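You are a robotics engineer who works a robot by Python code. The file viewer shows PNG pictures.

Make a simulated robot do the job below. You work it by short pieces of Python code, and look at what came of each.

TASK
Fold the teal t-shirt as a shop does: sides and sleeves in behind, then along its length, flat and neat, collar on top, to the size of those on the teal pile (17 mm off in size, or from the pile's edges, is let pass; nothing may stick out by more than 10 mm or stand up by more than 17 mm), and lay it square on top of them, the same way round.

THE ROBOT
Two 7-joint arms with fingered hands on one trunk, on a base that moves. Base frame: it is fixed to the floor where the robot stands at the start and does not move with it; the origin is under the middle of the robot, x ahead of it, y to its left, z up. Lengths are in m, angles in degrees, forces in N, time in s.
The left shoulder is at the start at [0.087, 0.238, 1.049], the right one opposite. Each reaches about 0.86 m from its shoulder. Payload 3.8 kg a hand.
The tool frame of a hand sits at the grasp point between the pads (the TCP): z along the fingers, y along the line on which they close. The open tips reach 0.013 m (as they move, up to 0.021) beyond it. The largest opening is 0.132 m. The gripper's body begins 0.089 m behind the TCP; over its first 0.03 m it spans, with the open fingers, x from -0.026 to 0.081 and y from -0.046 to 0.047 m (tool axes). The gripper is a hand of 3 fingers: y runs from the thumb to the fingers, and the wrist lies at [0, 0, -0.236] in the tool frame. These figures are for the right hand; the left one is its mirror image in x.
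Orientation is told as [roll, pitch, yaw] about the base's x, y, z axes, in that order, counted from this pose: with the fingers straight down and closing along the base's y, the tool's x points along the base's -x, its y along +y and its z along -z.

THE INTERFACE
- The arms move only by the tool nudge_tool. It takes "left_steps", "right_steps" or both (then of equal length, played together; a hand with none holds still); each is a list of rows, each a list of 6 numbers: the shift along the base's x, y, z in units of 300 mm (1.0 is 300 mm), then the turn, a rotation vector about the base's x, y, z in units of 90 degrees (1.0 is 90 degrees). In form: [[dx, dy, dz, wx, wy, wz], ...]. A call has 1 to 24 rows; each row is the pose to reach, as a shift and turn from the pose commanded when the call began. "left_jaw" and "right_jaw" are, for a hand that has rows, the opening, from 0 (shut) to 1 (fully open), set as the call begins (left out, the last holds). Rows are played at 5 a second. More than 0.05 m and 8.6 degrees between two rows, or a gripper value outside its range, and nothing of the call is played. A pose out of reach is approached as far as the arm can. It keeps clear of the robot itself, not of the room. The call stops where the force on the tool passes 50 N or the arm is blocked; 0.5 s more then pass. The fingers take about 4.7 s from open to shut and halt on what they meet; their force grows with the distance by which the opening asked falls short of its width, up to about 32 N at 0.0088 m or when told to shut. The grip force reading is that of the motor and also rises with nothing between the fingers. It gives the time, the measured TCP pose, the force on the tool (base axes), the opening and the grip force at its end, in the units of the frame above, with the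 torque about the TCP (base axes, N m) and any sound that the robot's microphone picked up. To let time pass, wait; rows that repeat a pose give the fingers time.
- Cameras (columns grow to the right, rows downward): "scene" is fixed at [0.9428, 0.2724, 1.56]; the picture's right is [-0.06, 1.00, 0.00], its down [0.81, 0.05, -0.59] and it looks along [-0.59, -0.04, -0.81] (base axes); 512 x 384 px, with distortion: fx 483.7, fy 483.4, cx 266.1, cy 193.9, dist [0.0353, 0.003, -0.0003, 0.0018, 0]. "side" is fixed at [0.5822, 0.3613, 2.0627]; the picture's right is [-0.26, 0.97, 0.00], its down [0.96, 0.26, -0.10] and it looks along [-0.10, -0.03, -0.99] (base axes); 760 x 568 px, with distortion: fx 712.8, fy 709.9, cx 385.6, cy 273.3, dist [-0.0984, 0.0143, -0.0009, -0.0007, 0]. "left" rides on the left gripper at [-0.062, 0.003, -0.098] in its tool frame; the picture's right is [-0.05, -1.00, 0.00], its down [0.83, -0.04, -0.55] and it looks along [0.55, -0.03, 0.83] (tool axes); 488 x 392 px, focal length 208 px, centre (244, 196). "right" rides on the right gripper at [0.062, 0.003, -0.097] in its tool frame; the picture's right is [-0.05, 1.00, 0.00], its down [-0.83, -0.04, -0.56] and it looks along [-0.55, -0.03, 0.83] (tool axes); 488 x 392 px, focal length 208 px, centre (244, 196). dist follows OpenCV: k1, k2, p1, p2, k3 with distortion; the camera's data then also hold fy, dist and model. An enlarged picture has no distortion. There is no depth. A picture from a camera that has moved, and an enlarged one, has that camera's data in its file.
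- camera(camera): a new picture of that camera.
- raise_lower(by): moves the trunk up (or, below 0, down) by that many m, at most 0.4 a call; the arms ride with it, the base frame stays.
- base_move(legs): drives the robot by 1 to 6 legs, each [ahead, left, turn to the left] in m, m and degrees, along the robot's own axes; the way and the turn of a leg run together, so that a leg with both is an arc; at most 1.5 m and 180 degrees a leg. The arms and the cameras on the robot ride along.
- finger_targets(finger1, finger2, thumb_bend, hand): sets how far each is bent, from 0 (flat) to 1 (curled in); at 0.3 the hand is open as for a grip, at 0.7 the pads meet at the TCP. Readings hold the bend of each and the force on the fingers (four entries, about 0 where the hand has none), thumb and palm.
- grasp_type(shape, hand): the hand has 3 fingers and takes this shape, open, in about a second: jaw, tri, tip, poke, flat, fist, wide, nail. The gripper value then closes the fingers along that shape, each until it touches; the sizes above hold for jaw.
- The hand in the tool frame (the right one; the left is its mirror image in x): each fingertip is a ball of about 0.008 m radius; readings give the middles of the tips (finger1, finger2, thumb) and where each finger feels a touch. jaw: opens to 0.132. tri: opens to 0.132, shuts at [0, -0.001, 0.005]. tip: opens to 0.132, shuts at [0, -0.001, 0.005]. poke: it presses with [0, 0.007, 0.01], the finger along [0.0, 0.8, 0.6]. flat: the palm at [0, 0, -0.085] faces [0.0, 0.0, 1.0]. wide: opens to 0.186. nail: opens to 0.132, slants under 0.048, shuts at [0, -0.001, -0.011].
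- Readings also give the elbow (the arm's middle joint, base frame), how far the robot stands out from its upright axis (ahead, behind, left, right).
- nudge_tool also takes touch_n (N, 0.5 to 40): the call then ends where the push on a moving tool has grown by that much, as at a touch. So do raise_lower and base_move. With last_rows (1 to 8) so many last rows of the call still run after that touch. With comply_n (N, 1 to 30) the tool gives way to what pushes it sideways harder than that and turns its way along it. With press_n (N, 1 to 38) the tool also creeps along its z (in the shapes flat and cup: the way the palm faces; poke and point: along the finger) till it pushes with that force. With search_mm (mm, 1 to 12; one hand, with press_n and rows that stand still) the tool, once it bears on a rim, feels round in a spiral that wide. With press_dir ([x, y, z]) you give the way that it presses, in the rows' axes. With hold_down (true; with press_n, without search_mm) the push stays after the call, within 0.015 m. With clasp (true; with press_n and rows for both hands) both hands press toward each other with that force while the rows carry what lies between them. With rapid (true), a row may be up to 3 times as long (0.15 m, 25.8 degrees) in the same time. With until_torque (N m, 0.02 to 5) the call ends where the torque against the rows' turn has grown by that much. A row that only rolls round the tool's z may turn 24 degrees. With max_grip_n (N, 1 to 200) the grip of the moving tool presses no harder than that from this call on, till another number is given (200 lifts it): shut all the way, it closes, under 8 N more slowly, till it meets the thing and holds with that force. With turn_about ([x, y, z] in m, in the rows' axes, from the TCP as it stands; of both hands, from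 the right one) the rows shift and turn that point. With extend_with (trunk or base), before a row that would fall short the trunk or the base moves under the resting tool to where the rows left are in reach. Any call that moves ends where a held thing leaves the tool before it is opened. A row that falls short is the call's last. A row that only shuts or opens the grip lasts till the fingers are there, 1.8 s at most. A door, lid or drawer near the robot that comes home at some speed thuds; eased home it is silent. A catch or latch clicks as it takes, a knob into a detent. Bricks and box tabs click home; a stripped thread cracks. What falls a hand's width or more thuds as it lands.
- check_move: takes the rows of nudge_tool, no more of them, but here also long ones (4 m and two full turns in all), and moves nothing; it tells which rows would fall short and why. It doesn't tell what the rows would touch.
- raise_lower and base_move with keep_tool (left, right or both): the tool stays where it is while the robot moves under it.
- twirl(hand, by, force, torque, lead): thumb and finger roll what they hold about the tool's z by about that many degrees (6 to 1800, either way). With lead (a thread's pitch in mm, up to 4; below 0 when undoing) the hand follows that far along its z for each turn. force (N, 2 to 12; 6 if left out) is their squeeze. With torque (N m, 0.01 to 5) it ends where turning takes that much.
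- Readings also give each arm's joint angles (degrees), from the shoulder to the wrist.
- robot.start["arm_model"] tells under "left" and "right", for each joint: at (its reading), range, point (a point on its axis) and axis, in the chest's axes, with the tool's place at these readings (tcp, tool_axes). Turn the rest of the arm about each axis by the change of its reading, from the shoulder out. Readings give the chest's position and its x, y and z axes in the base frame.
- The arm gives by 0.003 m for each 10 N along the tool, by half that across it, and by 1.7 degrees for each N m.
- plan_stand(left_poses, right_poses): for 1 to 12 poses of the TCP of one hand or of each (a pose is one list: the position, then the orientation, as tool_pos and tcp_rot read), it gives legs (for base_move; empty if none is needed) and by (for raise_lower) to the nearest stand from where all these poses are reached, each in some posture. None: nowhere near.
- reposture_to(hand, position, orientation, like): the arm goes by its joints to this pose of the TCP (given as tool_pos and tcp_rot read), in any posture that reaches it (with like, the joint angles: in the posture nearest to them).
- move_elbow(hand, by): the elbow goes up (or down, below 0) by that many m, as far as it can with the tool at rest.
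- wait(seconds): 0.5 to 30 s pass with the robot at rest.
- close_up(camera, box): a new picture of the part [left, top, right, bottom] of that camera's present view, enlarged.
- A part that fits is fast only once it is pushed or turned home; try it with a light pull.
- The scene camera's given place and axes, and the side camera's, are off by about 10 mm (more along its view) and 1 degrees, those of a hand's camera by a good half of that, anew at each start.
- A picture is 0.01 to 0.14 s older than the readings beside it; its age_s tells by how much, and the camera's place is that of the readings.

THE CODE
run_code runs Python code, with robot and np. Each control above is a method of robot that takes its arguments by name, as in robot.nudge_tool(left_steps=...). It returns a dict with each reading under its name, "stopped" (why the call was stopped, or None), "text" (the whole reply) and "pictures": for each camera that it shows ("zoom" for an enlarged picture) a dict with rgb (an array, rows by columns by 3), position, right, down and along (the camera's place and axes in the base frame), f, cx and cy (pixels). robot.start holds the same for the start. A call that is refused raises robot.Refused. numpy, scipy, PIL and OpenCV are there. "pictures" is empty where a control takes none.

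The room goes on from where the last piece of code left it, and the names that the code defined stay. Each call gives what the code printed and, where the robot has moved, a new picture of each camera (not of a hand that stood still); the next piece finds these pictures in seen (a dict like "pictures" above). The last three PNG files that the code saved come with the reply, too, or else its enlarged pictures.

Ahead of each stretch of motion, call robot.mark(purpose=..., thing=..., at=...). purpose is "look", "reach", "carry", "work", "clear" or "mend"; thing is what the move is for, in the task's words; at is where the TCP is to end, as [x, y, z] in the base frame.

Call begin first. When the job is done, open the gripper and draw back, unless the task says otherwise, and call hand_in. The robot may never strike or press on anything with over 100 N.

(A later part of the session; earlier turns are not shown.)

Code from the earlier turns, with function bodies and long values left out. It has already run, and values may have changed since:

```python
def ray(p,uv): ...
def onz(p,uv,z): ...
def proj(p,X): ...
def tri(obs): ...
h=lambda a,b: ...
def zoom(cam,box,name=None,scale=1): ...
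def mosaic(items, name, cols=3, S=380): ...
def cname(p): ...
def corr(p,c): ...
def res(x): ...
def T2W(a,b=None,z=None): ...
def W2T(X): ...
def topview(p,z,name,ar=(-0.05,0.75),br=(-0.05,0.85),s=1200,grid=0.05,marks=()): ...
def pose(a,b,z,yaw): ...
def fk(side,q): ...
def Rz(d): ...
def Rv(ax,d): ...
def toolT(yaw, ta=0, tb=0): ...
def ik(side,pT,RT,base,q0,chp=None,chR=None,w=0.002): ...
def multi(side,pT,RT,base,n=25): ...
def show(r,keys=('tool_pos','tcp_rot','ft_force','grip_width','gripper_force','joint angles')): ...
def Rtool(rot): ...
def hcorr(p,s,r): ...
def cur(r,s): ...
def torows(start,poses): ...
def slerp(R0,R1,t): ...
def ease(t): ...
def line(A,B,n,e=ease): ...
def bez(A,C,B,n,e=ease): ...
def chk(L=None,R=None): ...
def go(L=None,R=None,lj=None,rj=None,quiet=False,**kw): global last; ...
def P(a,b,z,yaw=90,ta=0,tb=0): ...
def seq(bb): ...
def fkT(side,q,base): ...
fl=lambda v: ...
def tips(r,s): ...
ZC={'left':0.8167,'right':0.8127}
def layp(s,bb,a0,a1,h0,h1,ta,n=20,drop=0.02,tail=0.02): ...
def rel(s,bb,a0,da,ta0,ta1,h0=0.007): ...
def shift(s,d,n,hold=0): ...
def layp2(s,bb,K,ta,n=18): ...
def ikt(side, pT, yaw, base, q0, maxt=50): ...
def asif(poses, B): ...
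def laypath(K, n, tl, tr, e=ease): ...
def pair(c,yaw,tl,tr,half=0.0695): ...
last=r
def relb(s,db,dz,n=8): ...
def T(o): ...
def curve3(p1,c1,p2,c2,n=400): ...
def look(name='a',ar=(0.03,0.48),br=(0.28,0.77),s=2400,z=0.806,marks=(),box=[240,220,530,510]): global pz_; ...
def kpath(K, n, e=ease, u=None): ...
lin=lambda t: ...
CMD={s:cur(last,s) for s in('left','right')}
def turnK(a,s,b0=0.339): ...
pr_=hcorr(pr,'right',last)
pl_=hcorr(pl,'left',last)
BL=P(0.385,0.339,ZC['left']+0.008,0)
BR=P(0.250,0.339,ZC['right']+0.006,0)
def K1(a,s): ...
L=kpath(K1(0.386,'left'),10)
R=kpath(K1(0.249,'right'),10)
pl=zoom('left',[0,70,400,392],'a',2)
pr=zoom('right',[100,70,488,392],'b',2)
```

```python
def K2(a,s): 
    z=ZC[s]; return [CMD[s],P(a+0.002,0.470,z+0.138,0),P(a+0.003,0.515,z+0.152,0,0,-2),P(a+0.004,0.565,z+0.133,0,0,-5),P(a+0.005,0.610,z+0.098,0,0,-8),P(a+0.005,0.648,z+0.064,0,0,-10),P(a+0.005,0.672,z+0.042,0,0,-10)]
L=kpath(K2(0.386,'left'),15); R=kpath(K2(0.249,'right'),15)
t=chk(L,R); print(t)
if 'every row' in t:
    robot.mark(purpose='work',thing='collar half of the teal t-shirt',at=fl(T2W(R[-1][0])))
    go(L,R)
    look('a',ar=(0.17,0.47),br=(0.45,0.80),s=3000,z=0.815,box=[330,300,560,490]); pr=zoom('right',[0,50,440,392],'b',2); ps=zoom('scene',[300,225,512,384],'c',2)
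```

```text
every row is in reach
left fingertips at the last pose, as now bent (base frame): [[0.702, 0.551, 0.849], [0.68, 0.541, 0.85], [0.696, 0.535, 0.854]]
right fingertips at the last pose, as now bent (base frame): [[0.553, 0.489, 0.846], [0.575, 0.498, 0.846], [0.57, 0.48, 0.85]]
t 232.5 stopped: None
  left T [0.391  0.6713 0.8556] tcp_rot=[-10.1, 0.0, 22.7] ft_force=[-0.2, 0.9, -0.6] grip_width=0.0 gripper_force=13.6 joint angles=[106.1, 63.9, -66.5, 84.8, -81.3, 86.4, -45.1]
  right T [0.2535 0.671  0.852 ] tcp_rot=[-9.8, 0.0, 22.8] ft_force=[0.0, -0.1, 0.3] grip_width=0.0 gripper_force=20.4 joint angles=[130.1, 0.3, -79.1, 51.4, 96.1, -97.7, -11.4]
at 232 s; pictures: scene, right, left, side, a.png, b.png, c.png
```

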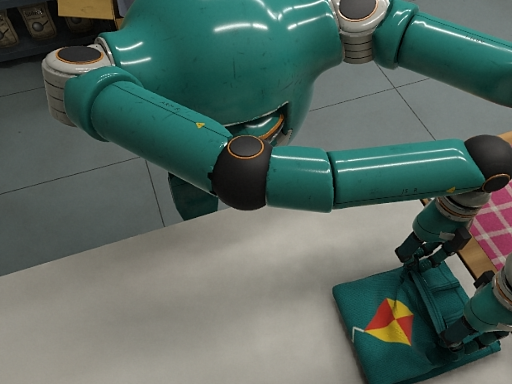

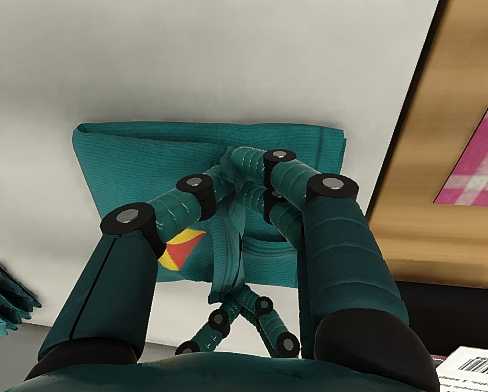

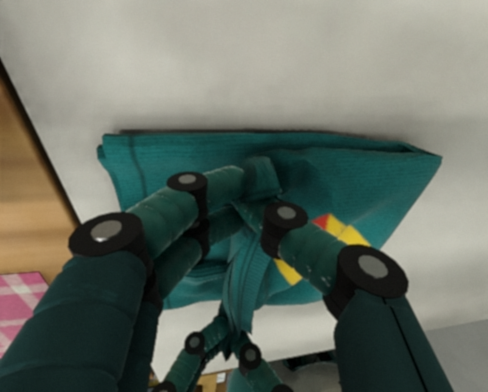

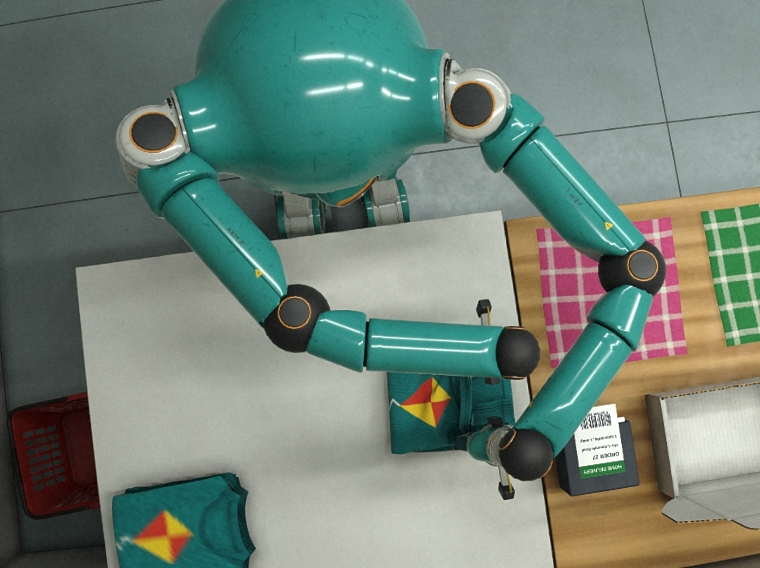

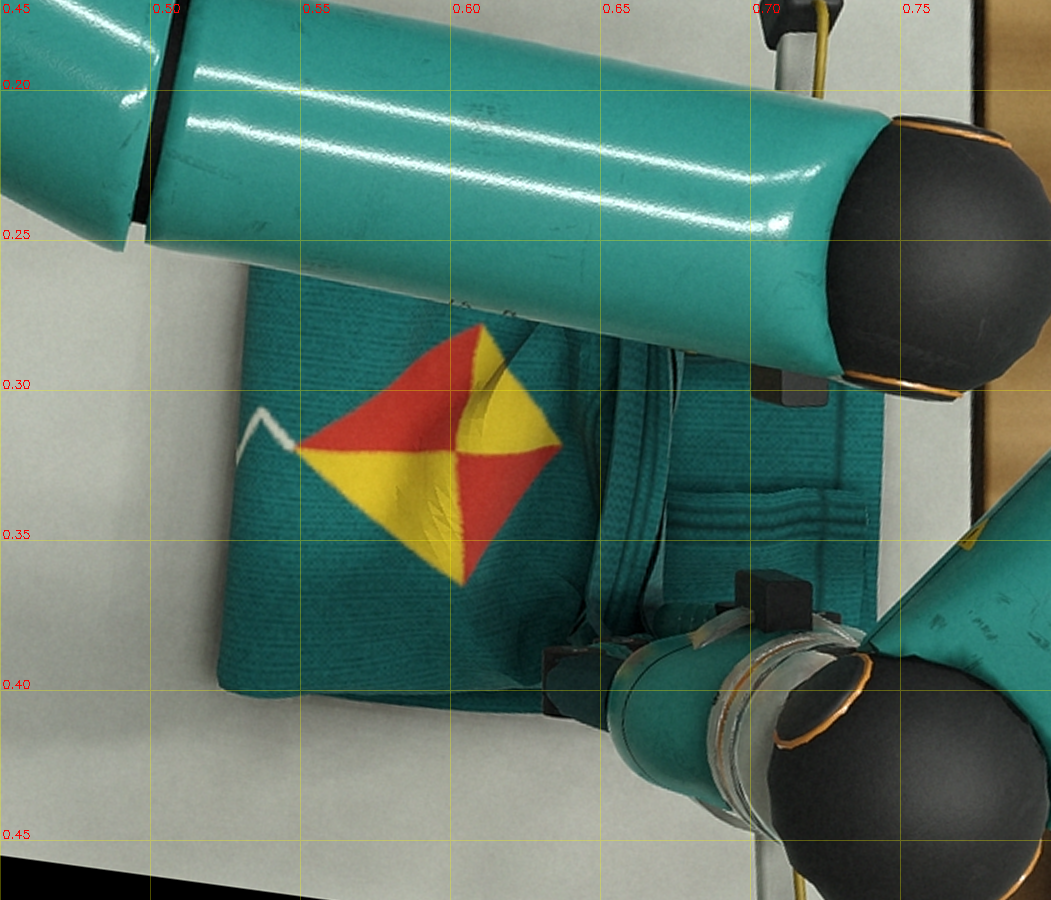

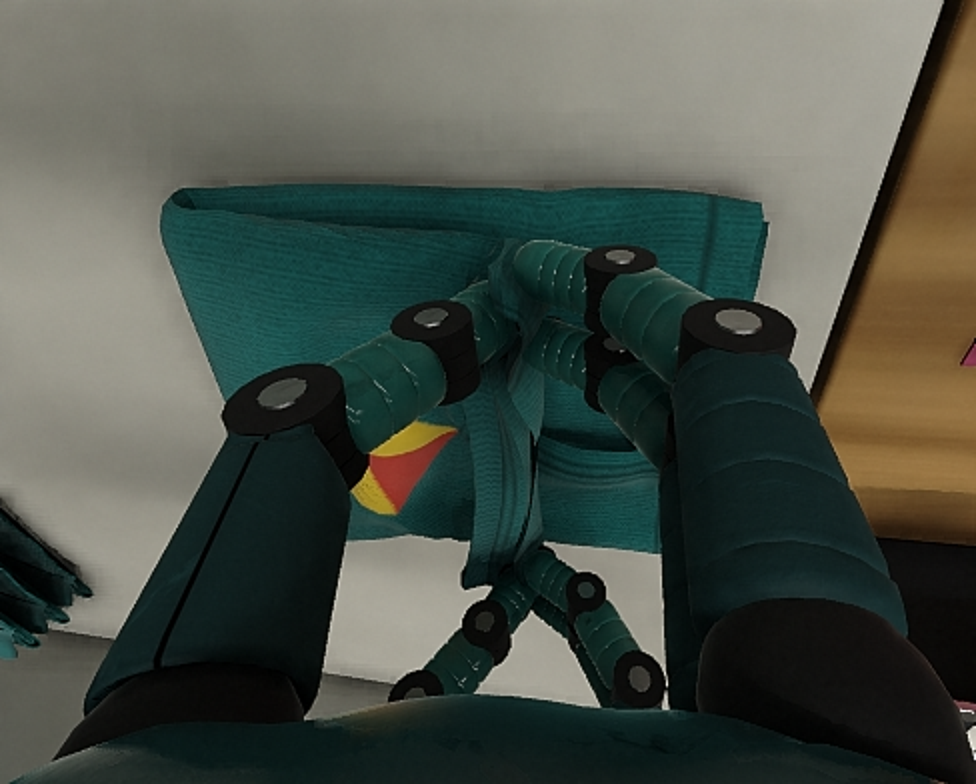

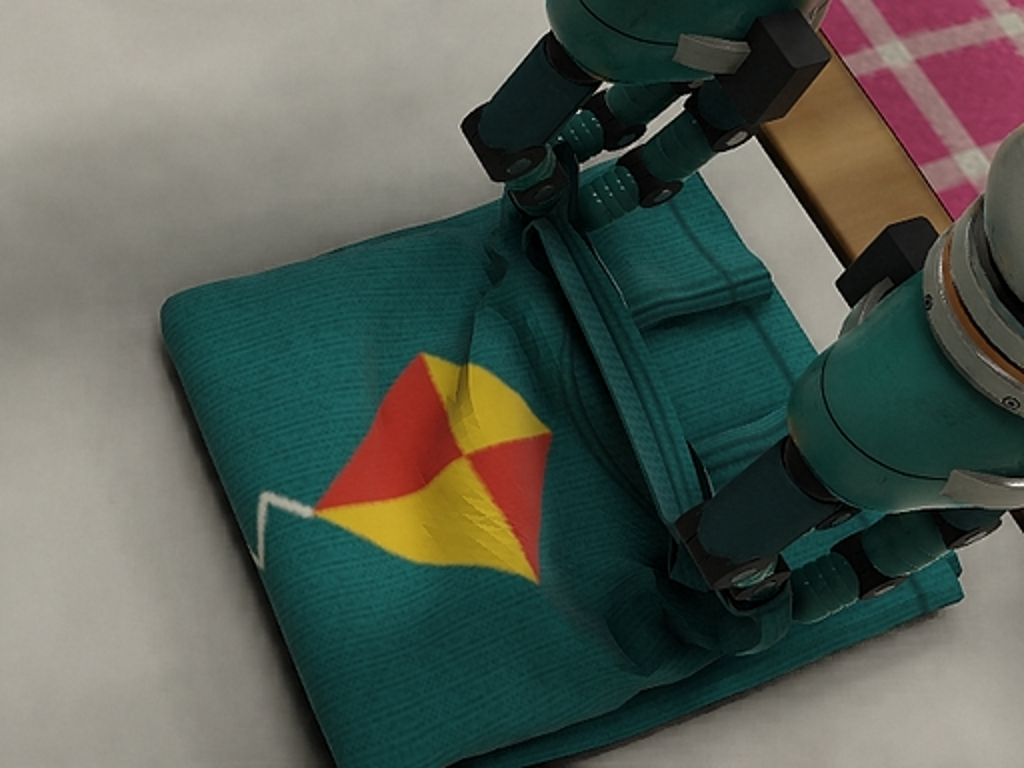

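```python
CMD={s:cur(last,s) for s in('left','right')}
BL=P(0.392,0.697,ZC['left']+0.029,0,0,-10); BR=P(0.253,0.683,ZC['right']+0.029,0,0,-10)
robot.mark(purpose='work',thing='collar half of the teal t-shirt',at=fl(T2W(BR[0])))
go(line(CMD['left'],BL,6),line(CMD['right'],BR,6))
look('a',ar=(0.17,0.47),br=(0.45,0.80),s=3000,z=0.815,box=[330,300,560,490]); pr=zoom('right',[0,50,440,392],'b',2); ps=zoom('scene',[300,225,512,384],'c',2)
```

```text
t 234.2 stopped: None
  left T [0.3918 0.6978 0.8456] tcp_rot=[-10.1, 0.0, 22.8] ft_force=[-0.5, 0.6, -0.3] grip_width=0.0 gripper_force=13.3 joint angles=[104.0, 66.4, -66.2, 84.5, -81.3, 85.7, -48.4]
  right T [0.2537 0.6831 0.8423] tcp_rot=[-10.2, 0.1, 22.8] ft_force=[0.1, 0.1, 0.2] grip_width=0.0 gripper_force=19.3 joint angles=[130.0, -3.8, -79.4, 45.0, 95.4, -97.6, -14.0]
at 234 s; pictures: scene, right, left, side, a.png, b.png, c.png
```

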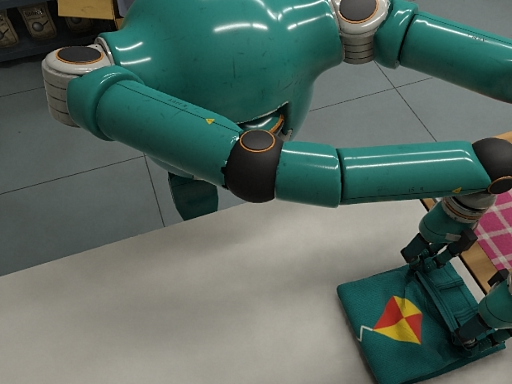

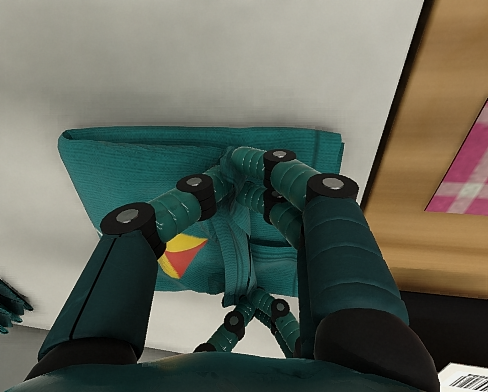

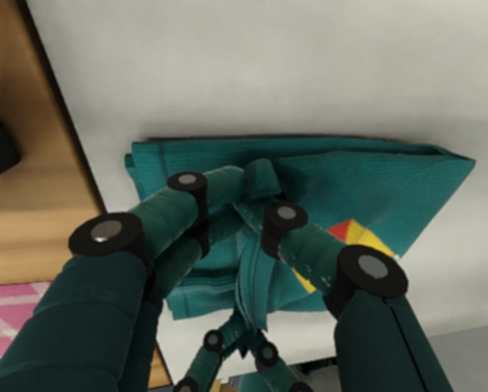

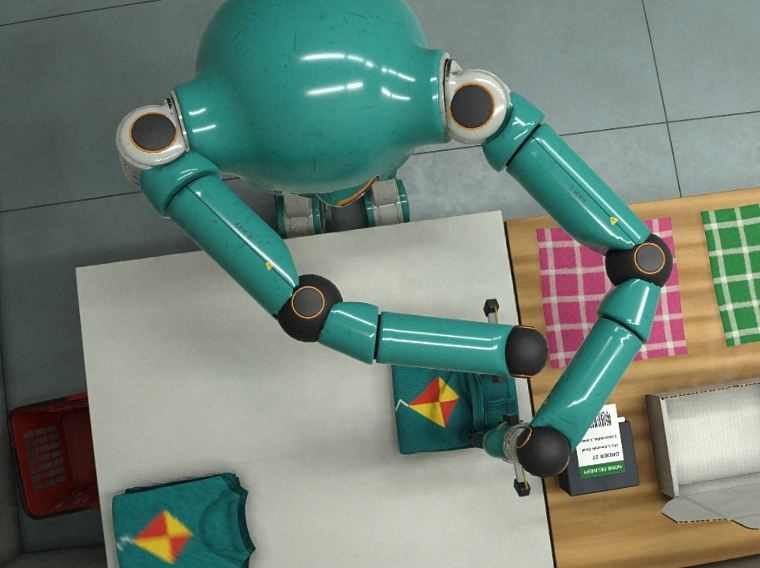

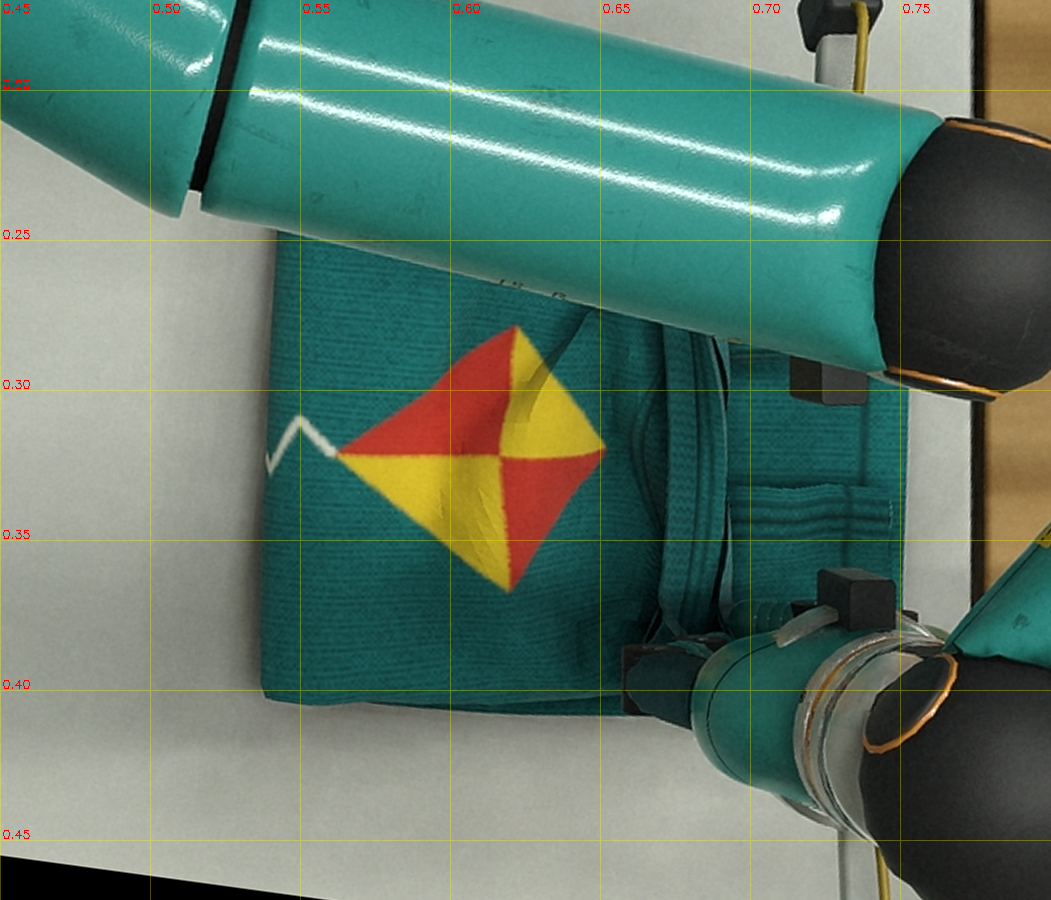

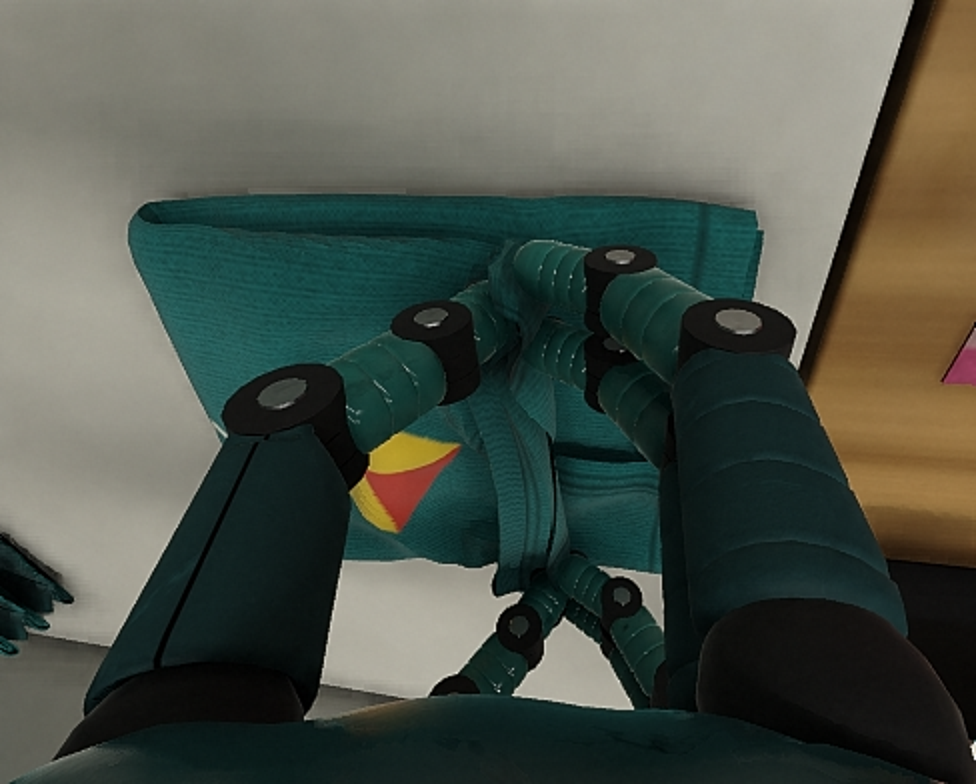

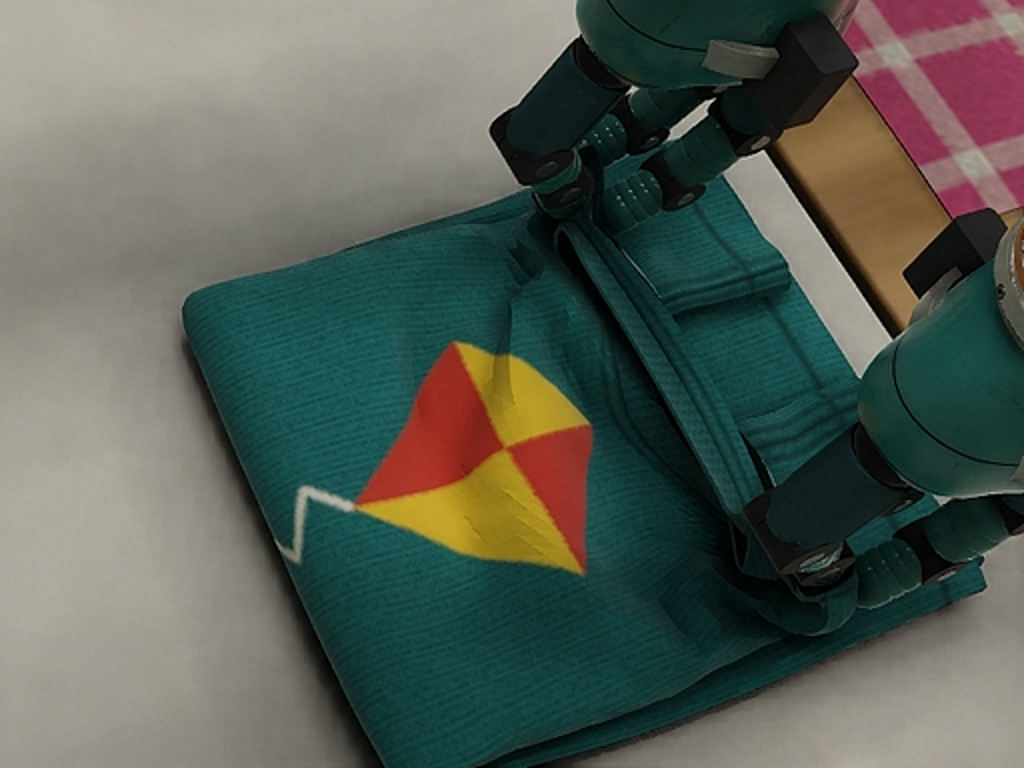

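```python
def K3(a,s,sk): 
    z=ZC[s]; return [CMD[s],P(a,0.652+0.011*sk,z+0.064+0.002*sk,0,0,-9),P(a,0.612+0.008*sk,z+0.101+0.003*sk,0,0,-7),P(a,0.568+0.005*sk,z+0.138+0.004*sk,0,0,-4),P(a,0.518+0.002*sk,z+0.160+0.005*sk,0,0,-1),P(a,0.465,z+0.163+0.005*sk,0,0,0)]
L=kpath(K3(0.392,'left',1),16); R=kpath(K3(0.254,'right',0),16)
t=chk(L,R); print(t)
if 'every row' in t:
    robot.mark(purpose='mend',thing='collar half of the teal t-shirt',at=fl(T2W(R[-1][0])))
    go(L,R)
    look('a',ar=(0.17,0.47),br=(0.40,0.80),s=2700,z=0.808,box=[300,300,560,500]); pr=zoom('right',[120,50,488,340],'b',2); pl=zoom('left',[0,50,368,340],'c',2)
```

```text
every row is in reach
left fingertips at the last pose, as now bent (base frame): [[0.783, 0.362, 0.98], [0.761, 0.352, 0.98], [0.777, 0.345, 0.982]]
right fingertips at the last pose, as now bent (base frame): [[0.633, 0.3, 0.972], [0.656, 0.309, 0.971], [0.65, 0.291, 0.972]]
t 237.8 stopped: None
  left T [0.3919 0.4655 0.9848] tcp_rot=[0.4, 0.2, 22.9] ft_force=[0.2, 0.1, -0.1] grip_width=0.0 gripper_force=14.2 joint angles=[131.8, 28.4, -71.2, 53.4, -81.8, 103.7, -34.6]
  right T [0.254  0.4647 0.9759] tcp_rot=[-0.5, 0.2, 23.1] ft_force=[0.1, 0.2, 0.2] grip_width=0.0 gripper_force=20.1 joint angles=[128.2, 46.5, -67.7, 99.7, 107.0, -100.5, -5.8]
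at 238 s; pictures: scene, right, left, side, a.png, b.png, c.png
```

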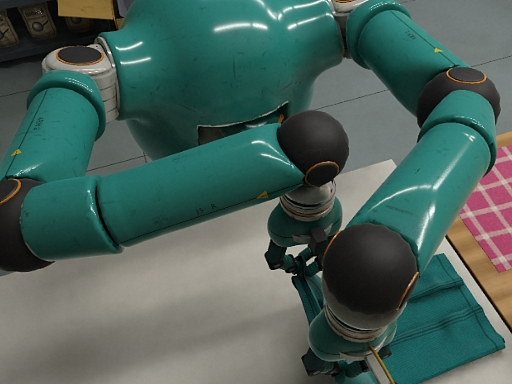

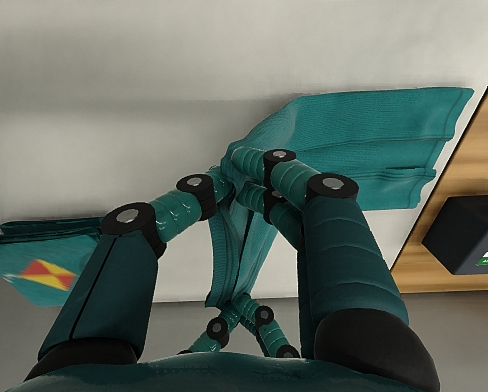

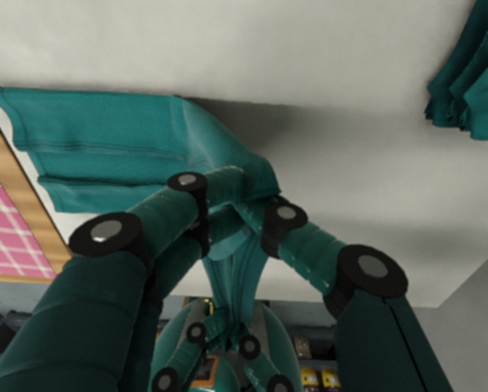

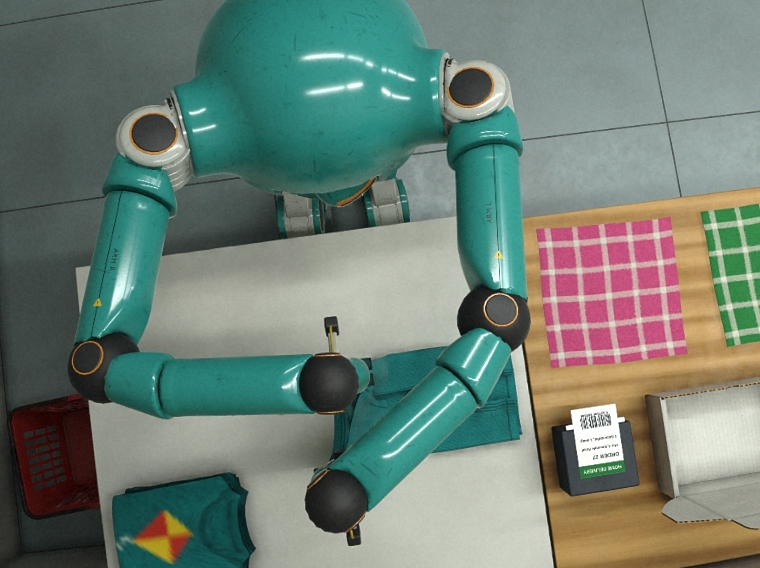

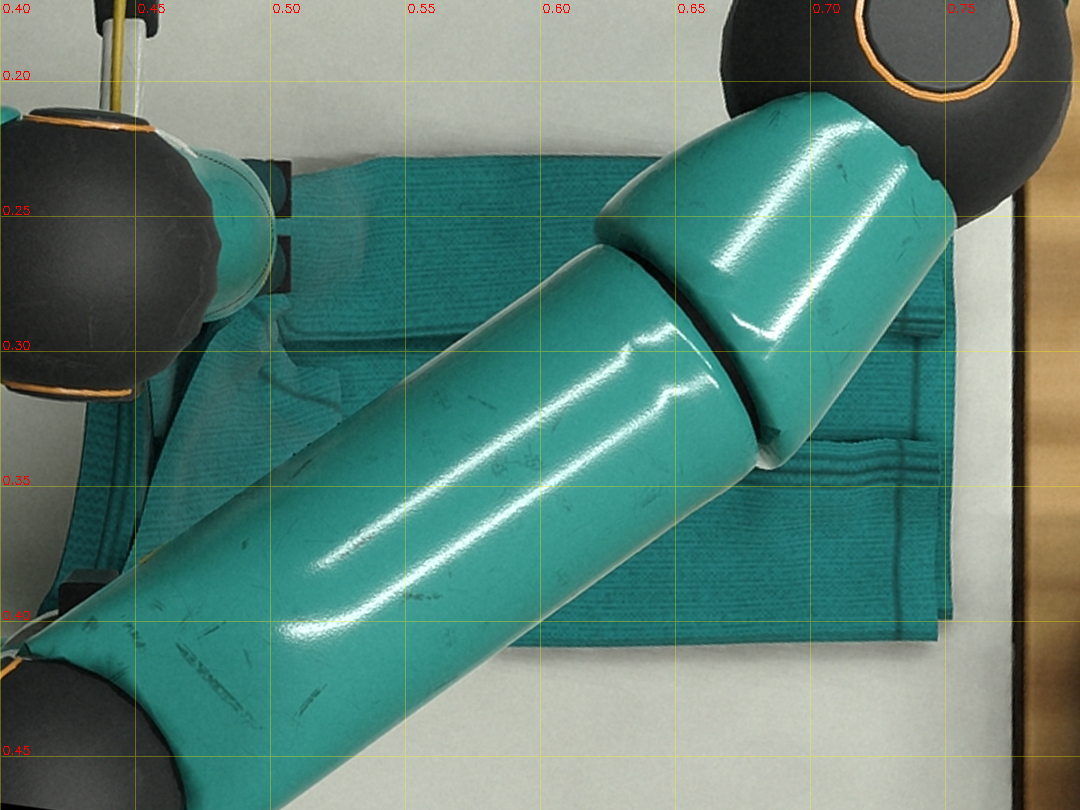

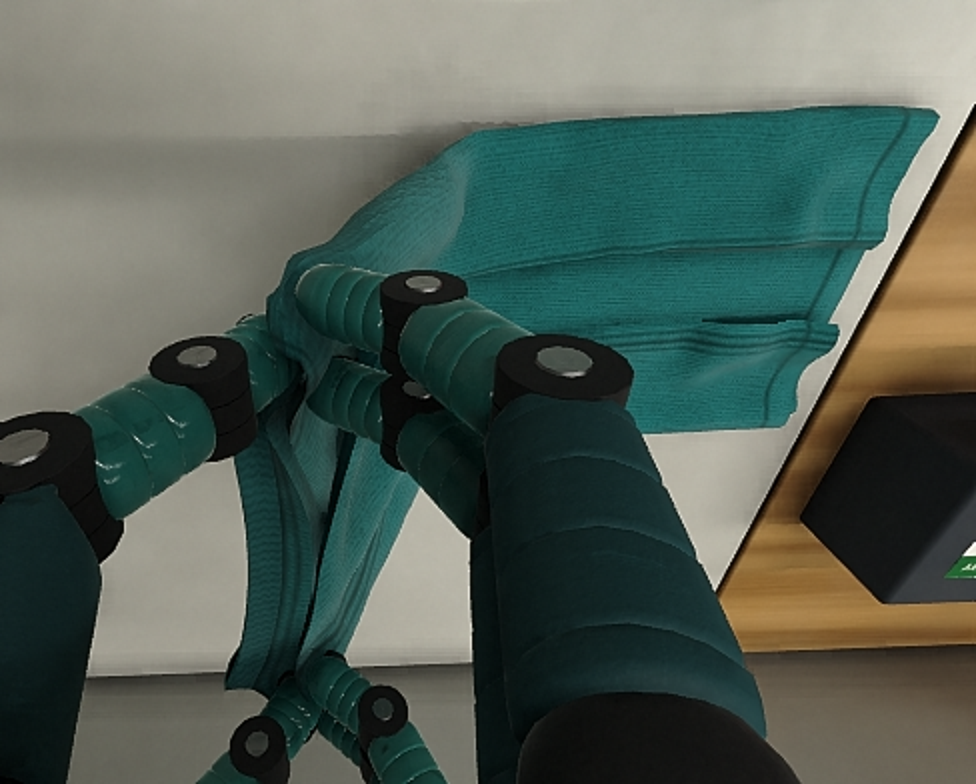

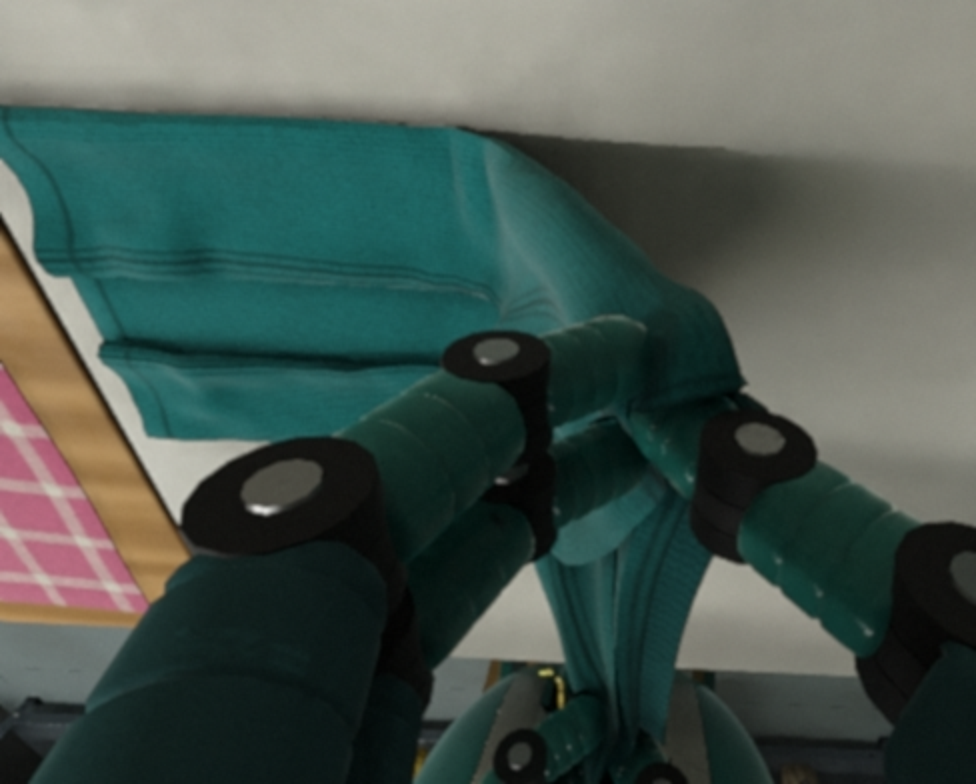

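```python
BL=P(0.392,0.385,ZC['left']+0.160,0); BR=P(0.254,0.385,ZC['right']+0.156,0)
robot.mark(purpose='mend',thing='teal t-shirt',at=fl(T2W(BR[0])))
go(line(CMD['left'],BL,7),line(CMD['right'],BR,7))
look('a',ar=(0.17,0.47),br=(0.36,0.80),s=2500,z=0.808,box=[280,300,560,510]); ps=zoom('scene',[260,200,512,384],'b',2)
```

```text
t 240.6 stopped: None
  left T [0.3921 0.3838 0.9765] tcp_rot=[0.3, 0.4, 22.9] ft_force=[0.1, 0.4, 0.3] grip_width=0.0 gripper_force=14.1 joint angles=[136.8, 8.7, -72.7, 24.9, -83.3, 102.9, -43.1]
  right T [0.2543 0.3854 0.9692] tcp_rot=[-0.4, 0.2, 23.0] ft_force=[0.0, 0.3, 0.0] grip_width=0.0 gripper_force=20.2 joint angles=[124.1, 59.8, -66.2, 108.5, 107.9, -100.4, -10.8]
at 241 s; pictures: scene, right, left, side, a.png, b.png
```

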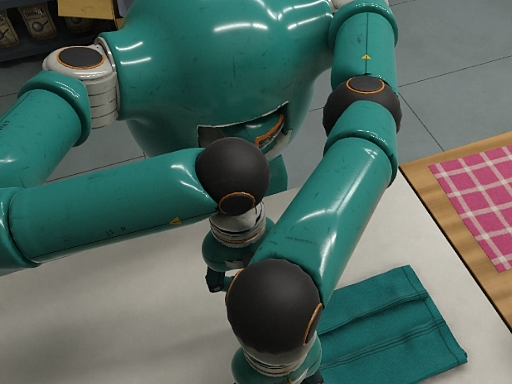

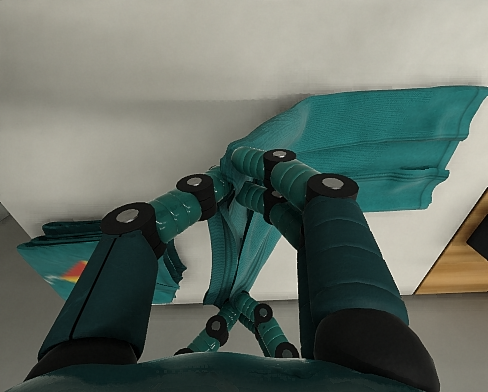

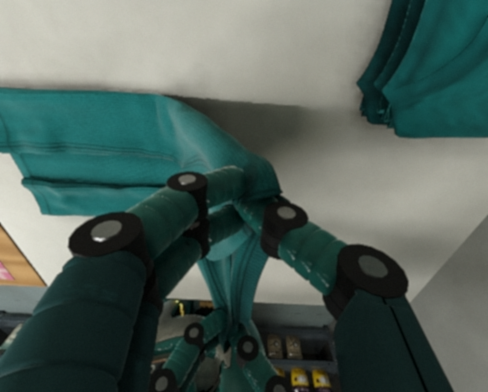

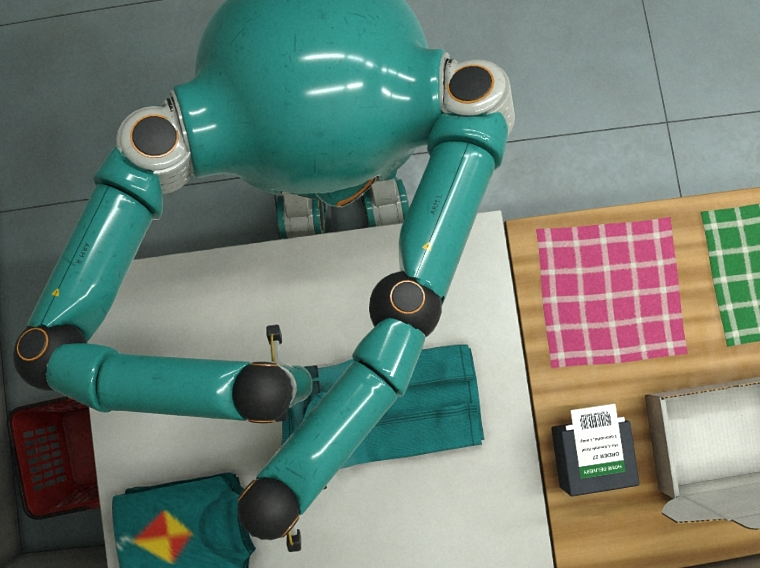

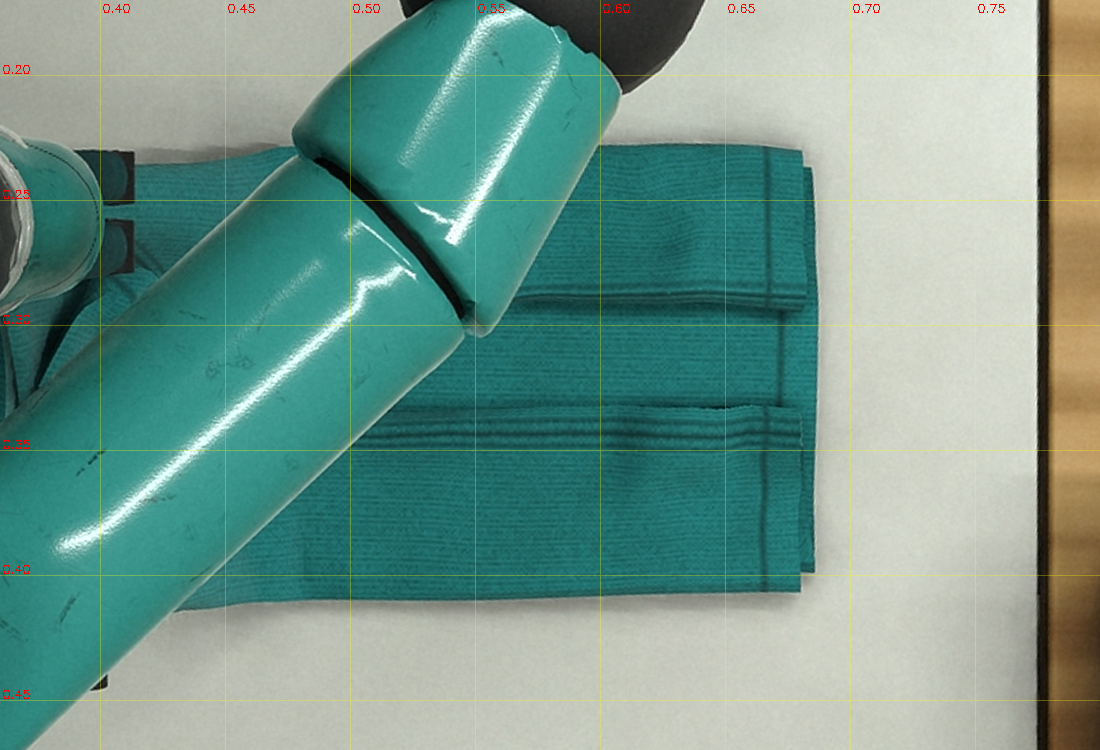

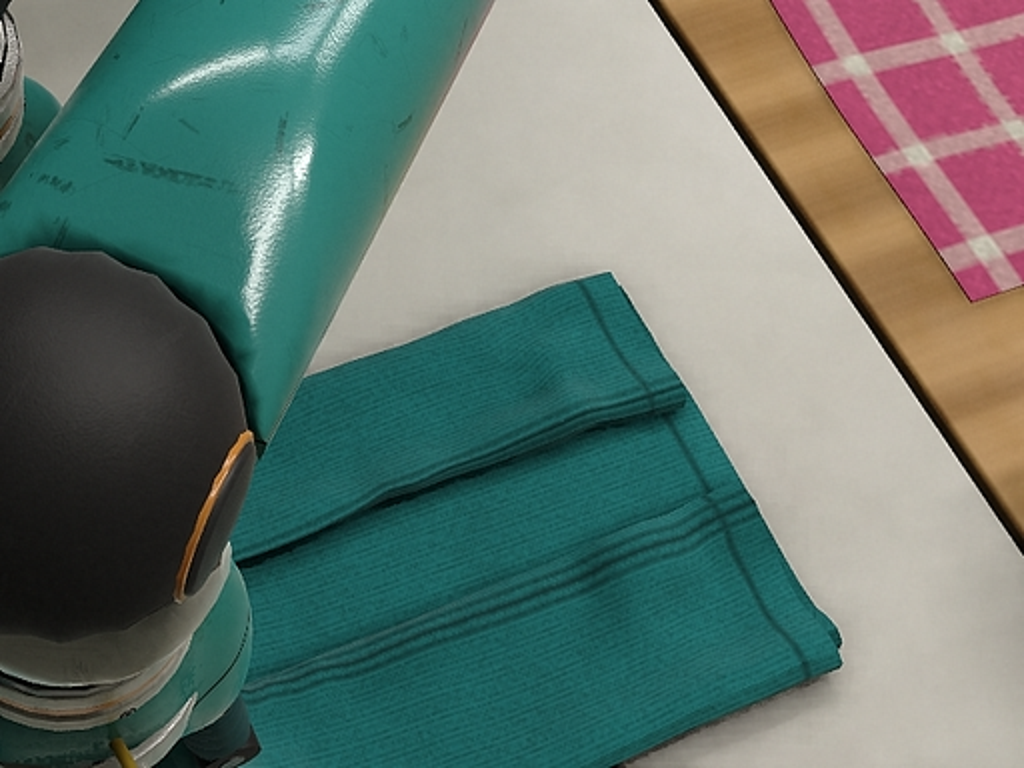

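```python
F=0.487
def K4(a,s,sk): 
    z=ZC[s]; Q=[(-0.055,0.165,0),(-0.005,0.167,-2),(0.048,0.152,-5),(0.097,0.119,-8),(0.134,0.081,-10),(0.155,0.051,-10),(0.164,0.032,-10)]
    return [CMD[s]]+[P(a,F+db+sk*0.006*max(0,db)/0.164,z+hh+sk*0.002*hh/0.167,0,0,tb) for db,hh,tb in Q]
L=kpath(K4(0.392,'left',1),19); R=kpath(K4(0.253,'right',-1),19)
t=chk(L,R); print(t)
if 'every row' in t:
    robot.mark(purpose='work',thing='collar half of the teal t-shirt',at=fl(T2W(R[-1][0])))
    go(L,R)
    look('a',ar=(0.17,0.47),br=(0.42,0.77),s=3000,z=0.815,box=[310,300,540,490]); pr=zoom('right',[0,50,440,392],'b',2); ps=zoom('scene',[280,225,492,384],'c',2)
```

```text
every row is in reach
left fingertips at the last pose, as now bent (base frame): [[0.708, 0.538, 0.843], [0.687, 0.528, 0.843], [0.702, 0.522, 0.847]]
right fingertips at the last pose, as now bent (base frame): [[0.563, 0.464, 0.838], [0.585, 0.474, 0.838], [0.58, 0.456, 0.842]]
t 244.7 stopped: None
  left T [0.3919 0.6572 0.8488] tcp_rot=[-9.9, 0.3, 23.0] ft_force=[-0.1, 0.8, -0.8] grip_width=0.0 gripper_force=14.1 joint angles=[105.9, 61.6, -66.5, 84.2, -82.4, 86.3, -43.4]
  right T [0.2535 0.6454 0.8447] tcp_rot=[-10.1, 0.1, 23.0] ft_force=[0.1, -0.2, 0.2] grip_width=0.0 gripper_force=20.1 joint angles=[128.6, 5.9, -80.8, 60.6, 97.0, -96.3, -8.4]
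at 245 s; pictures: scene, right, left, side, a.png, b.png, c.png
```

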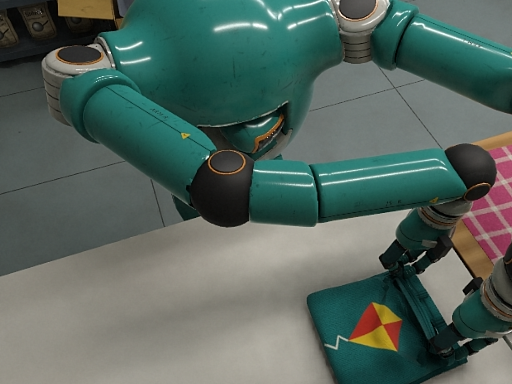

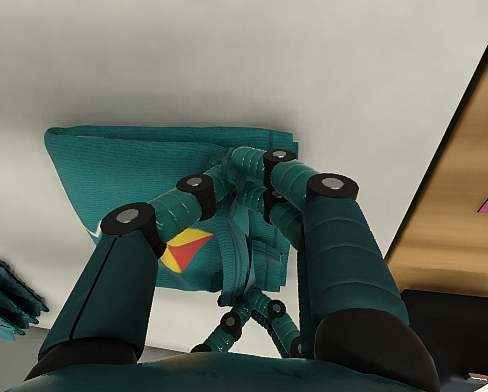

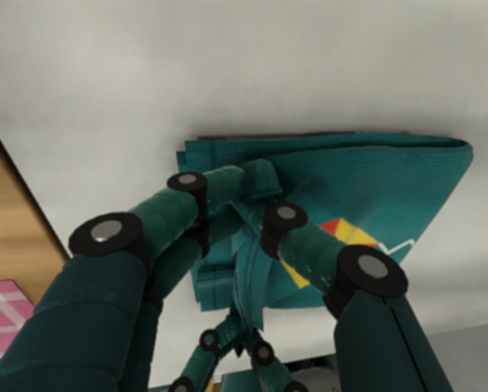

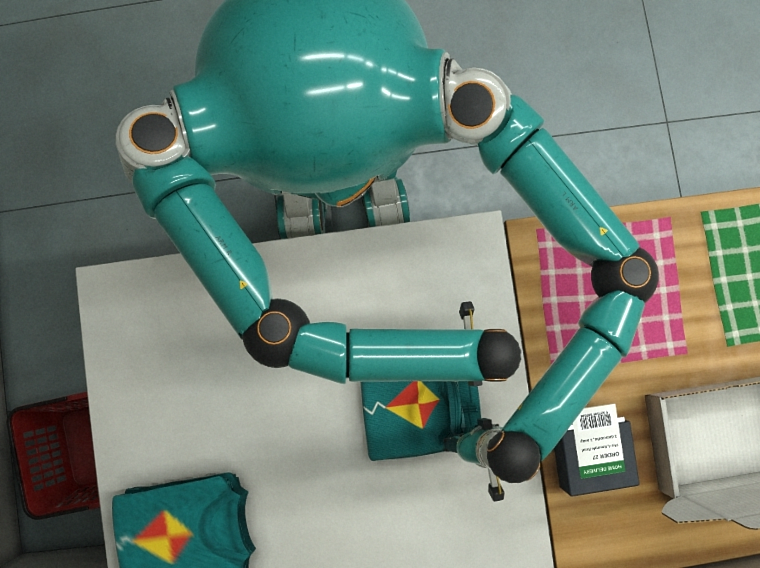

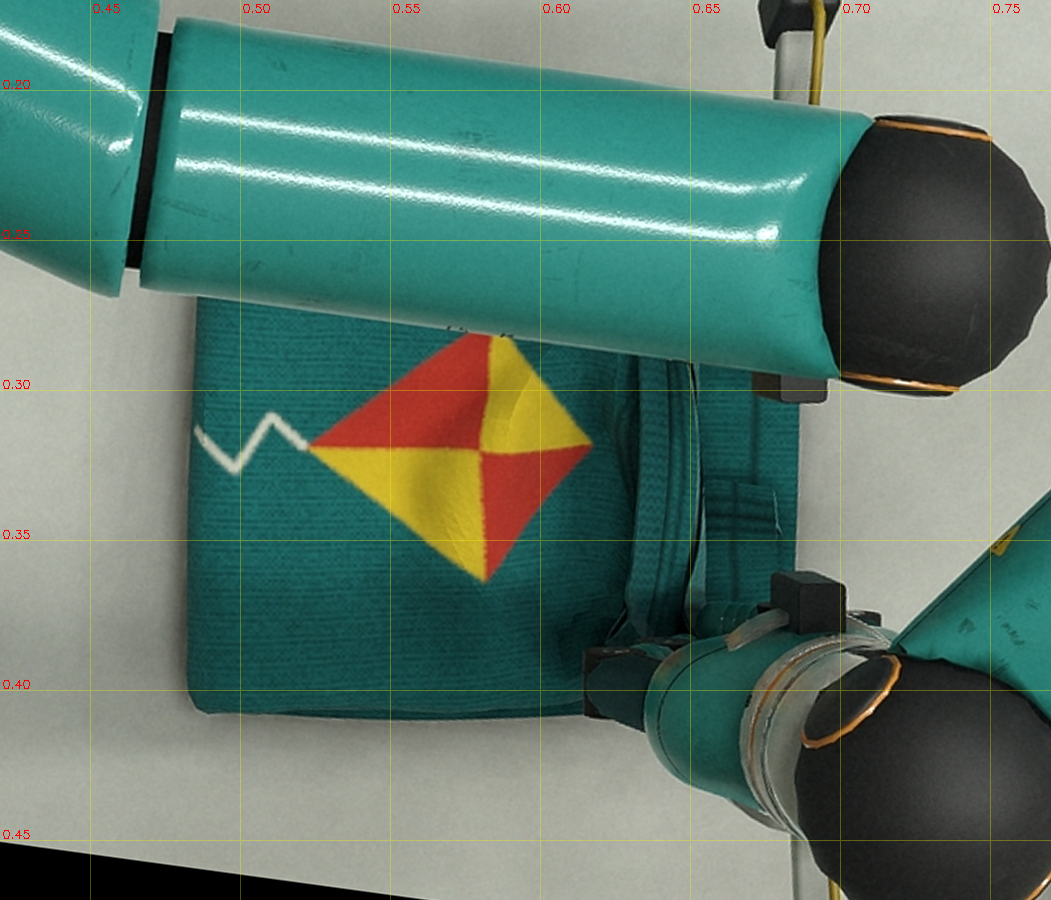

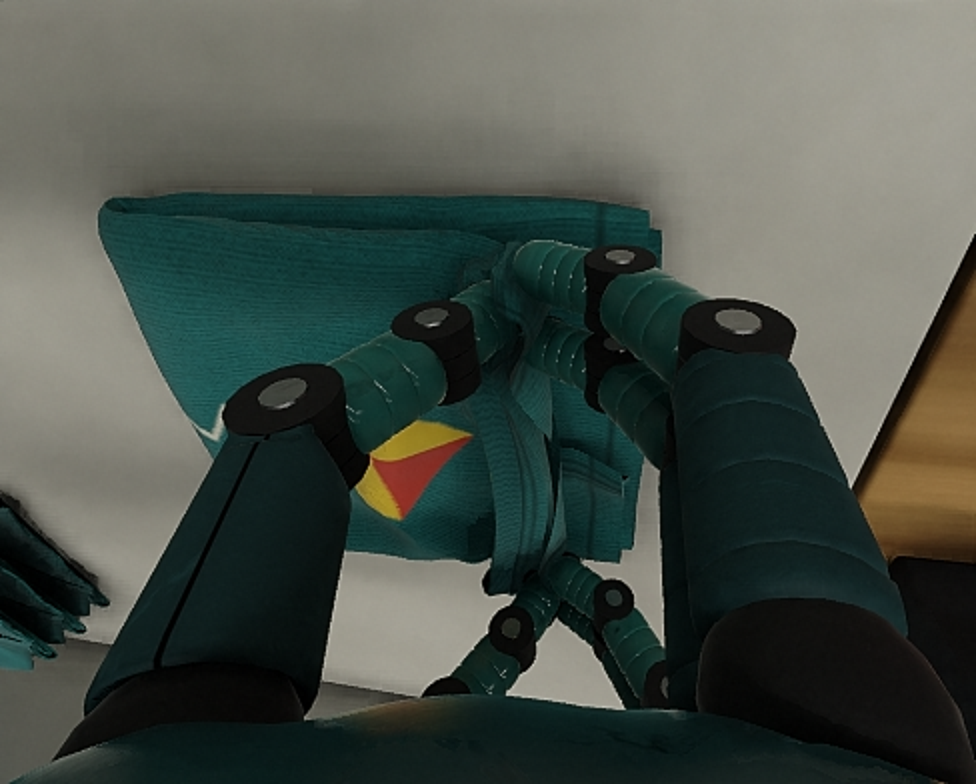

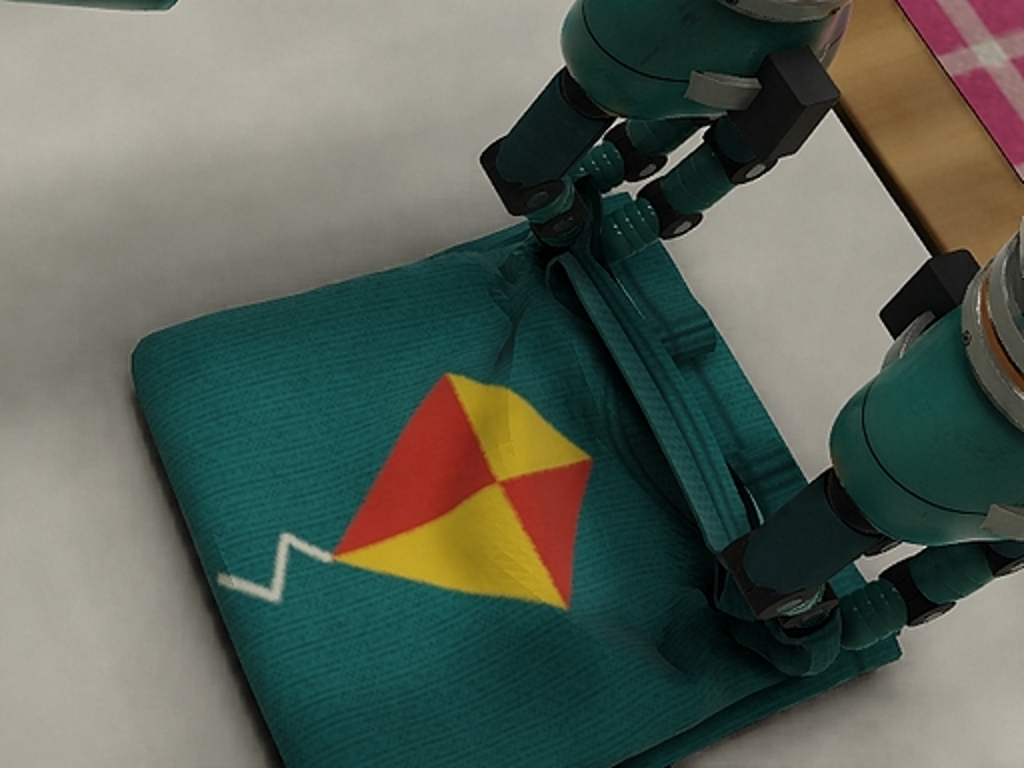

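```python
def sw(s,b1,b2):
    a=CMD[s][0][0]; A=P(a,b1,ZC[s]+0.027,0,0,0); B=P(a,b2,ZC[s]+0.031,0,0,20)
    return [CMD[s]]+line(CMD[s],A,6,lin)+line(A,B,9,lin)
L=sw('left',0.669,0.728); R=sw('right',0.657,0.724)
t=chk(L,R); print(t)
if 'every row' in t:
    robot.mark(purpose='work',thing='collar of the teal t-shirt',at=fl(T2W(R[-1][0])))
    go(L,R,lj=0.21,rj=0.21)
    pl=zoom('left',[130,60,488,350],'a',2); pr=zoom('right',[0,60,358,350],'b',2); ps=zoom('scene',[300,225,512,384],'c',2)
```

```text
every row is in reach
left fingertips at the last pose, as now bent (base frame): [[0.68, 0.606, 0.845], [0.658, 0.595, 0.845], [0.674, 0.589, 0.843]]
right fingertips at the last pose, as now bent (base frame): [[0.531, 0.539, 0.843], [0.553, 0.549, 0.842], [0.548, 0.531, 0.838]]
t 249.0 stopped: None
  left T [0.3926 0.7276 0.8481] tcp_rot=[19.9, 0.3, 23.0] ft_force=[0.5, -1.3, 1.8] grip_width=0.0285 gripper_force=0.0 joint angles=[113.5, 56.7, -78.6, 82.7, -97.0, 102.1, -39.8]
  right T [0.2533 0.7245 0.8442] tcp_rot=[19.5, 0.1, 22.9] ft_force=[0.4, -0.1, 0.2] grip_width=0.0281 gripper_force=0.1 joint angles=[120.4, 12.7, -73.5, 72.8, 90.7, -71.9, -4.5]
at 249 s; pictures: scene, right, left, side, a.png, b.png, c.png
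```

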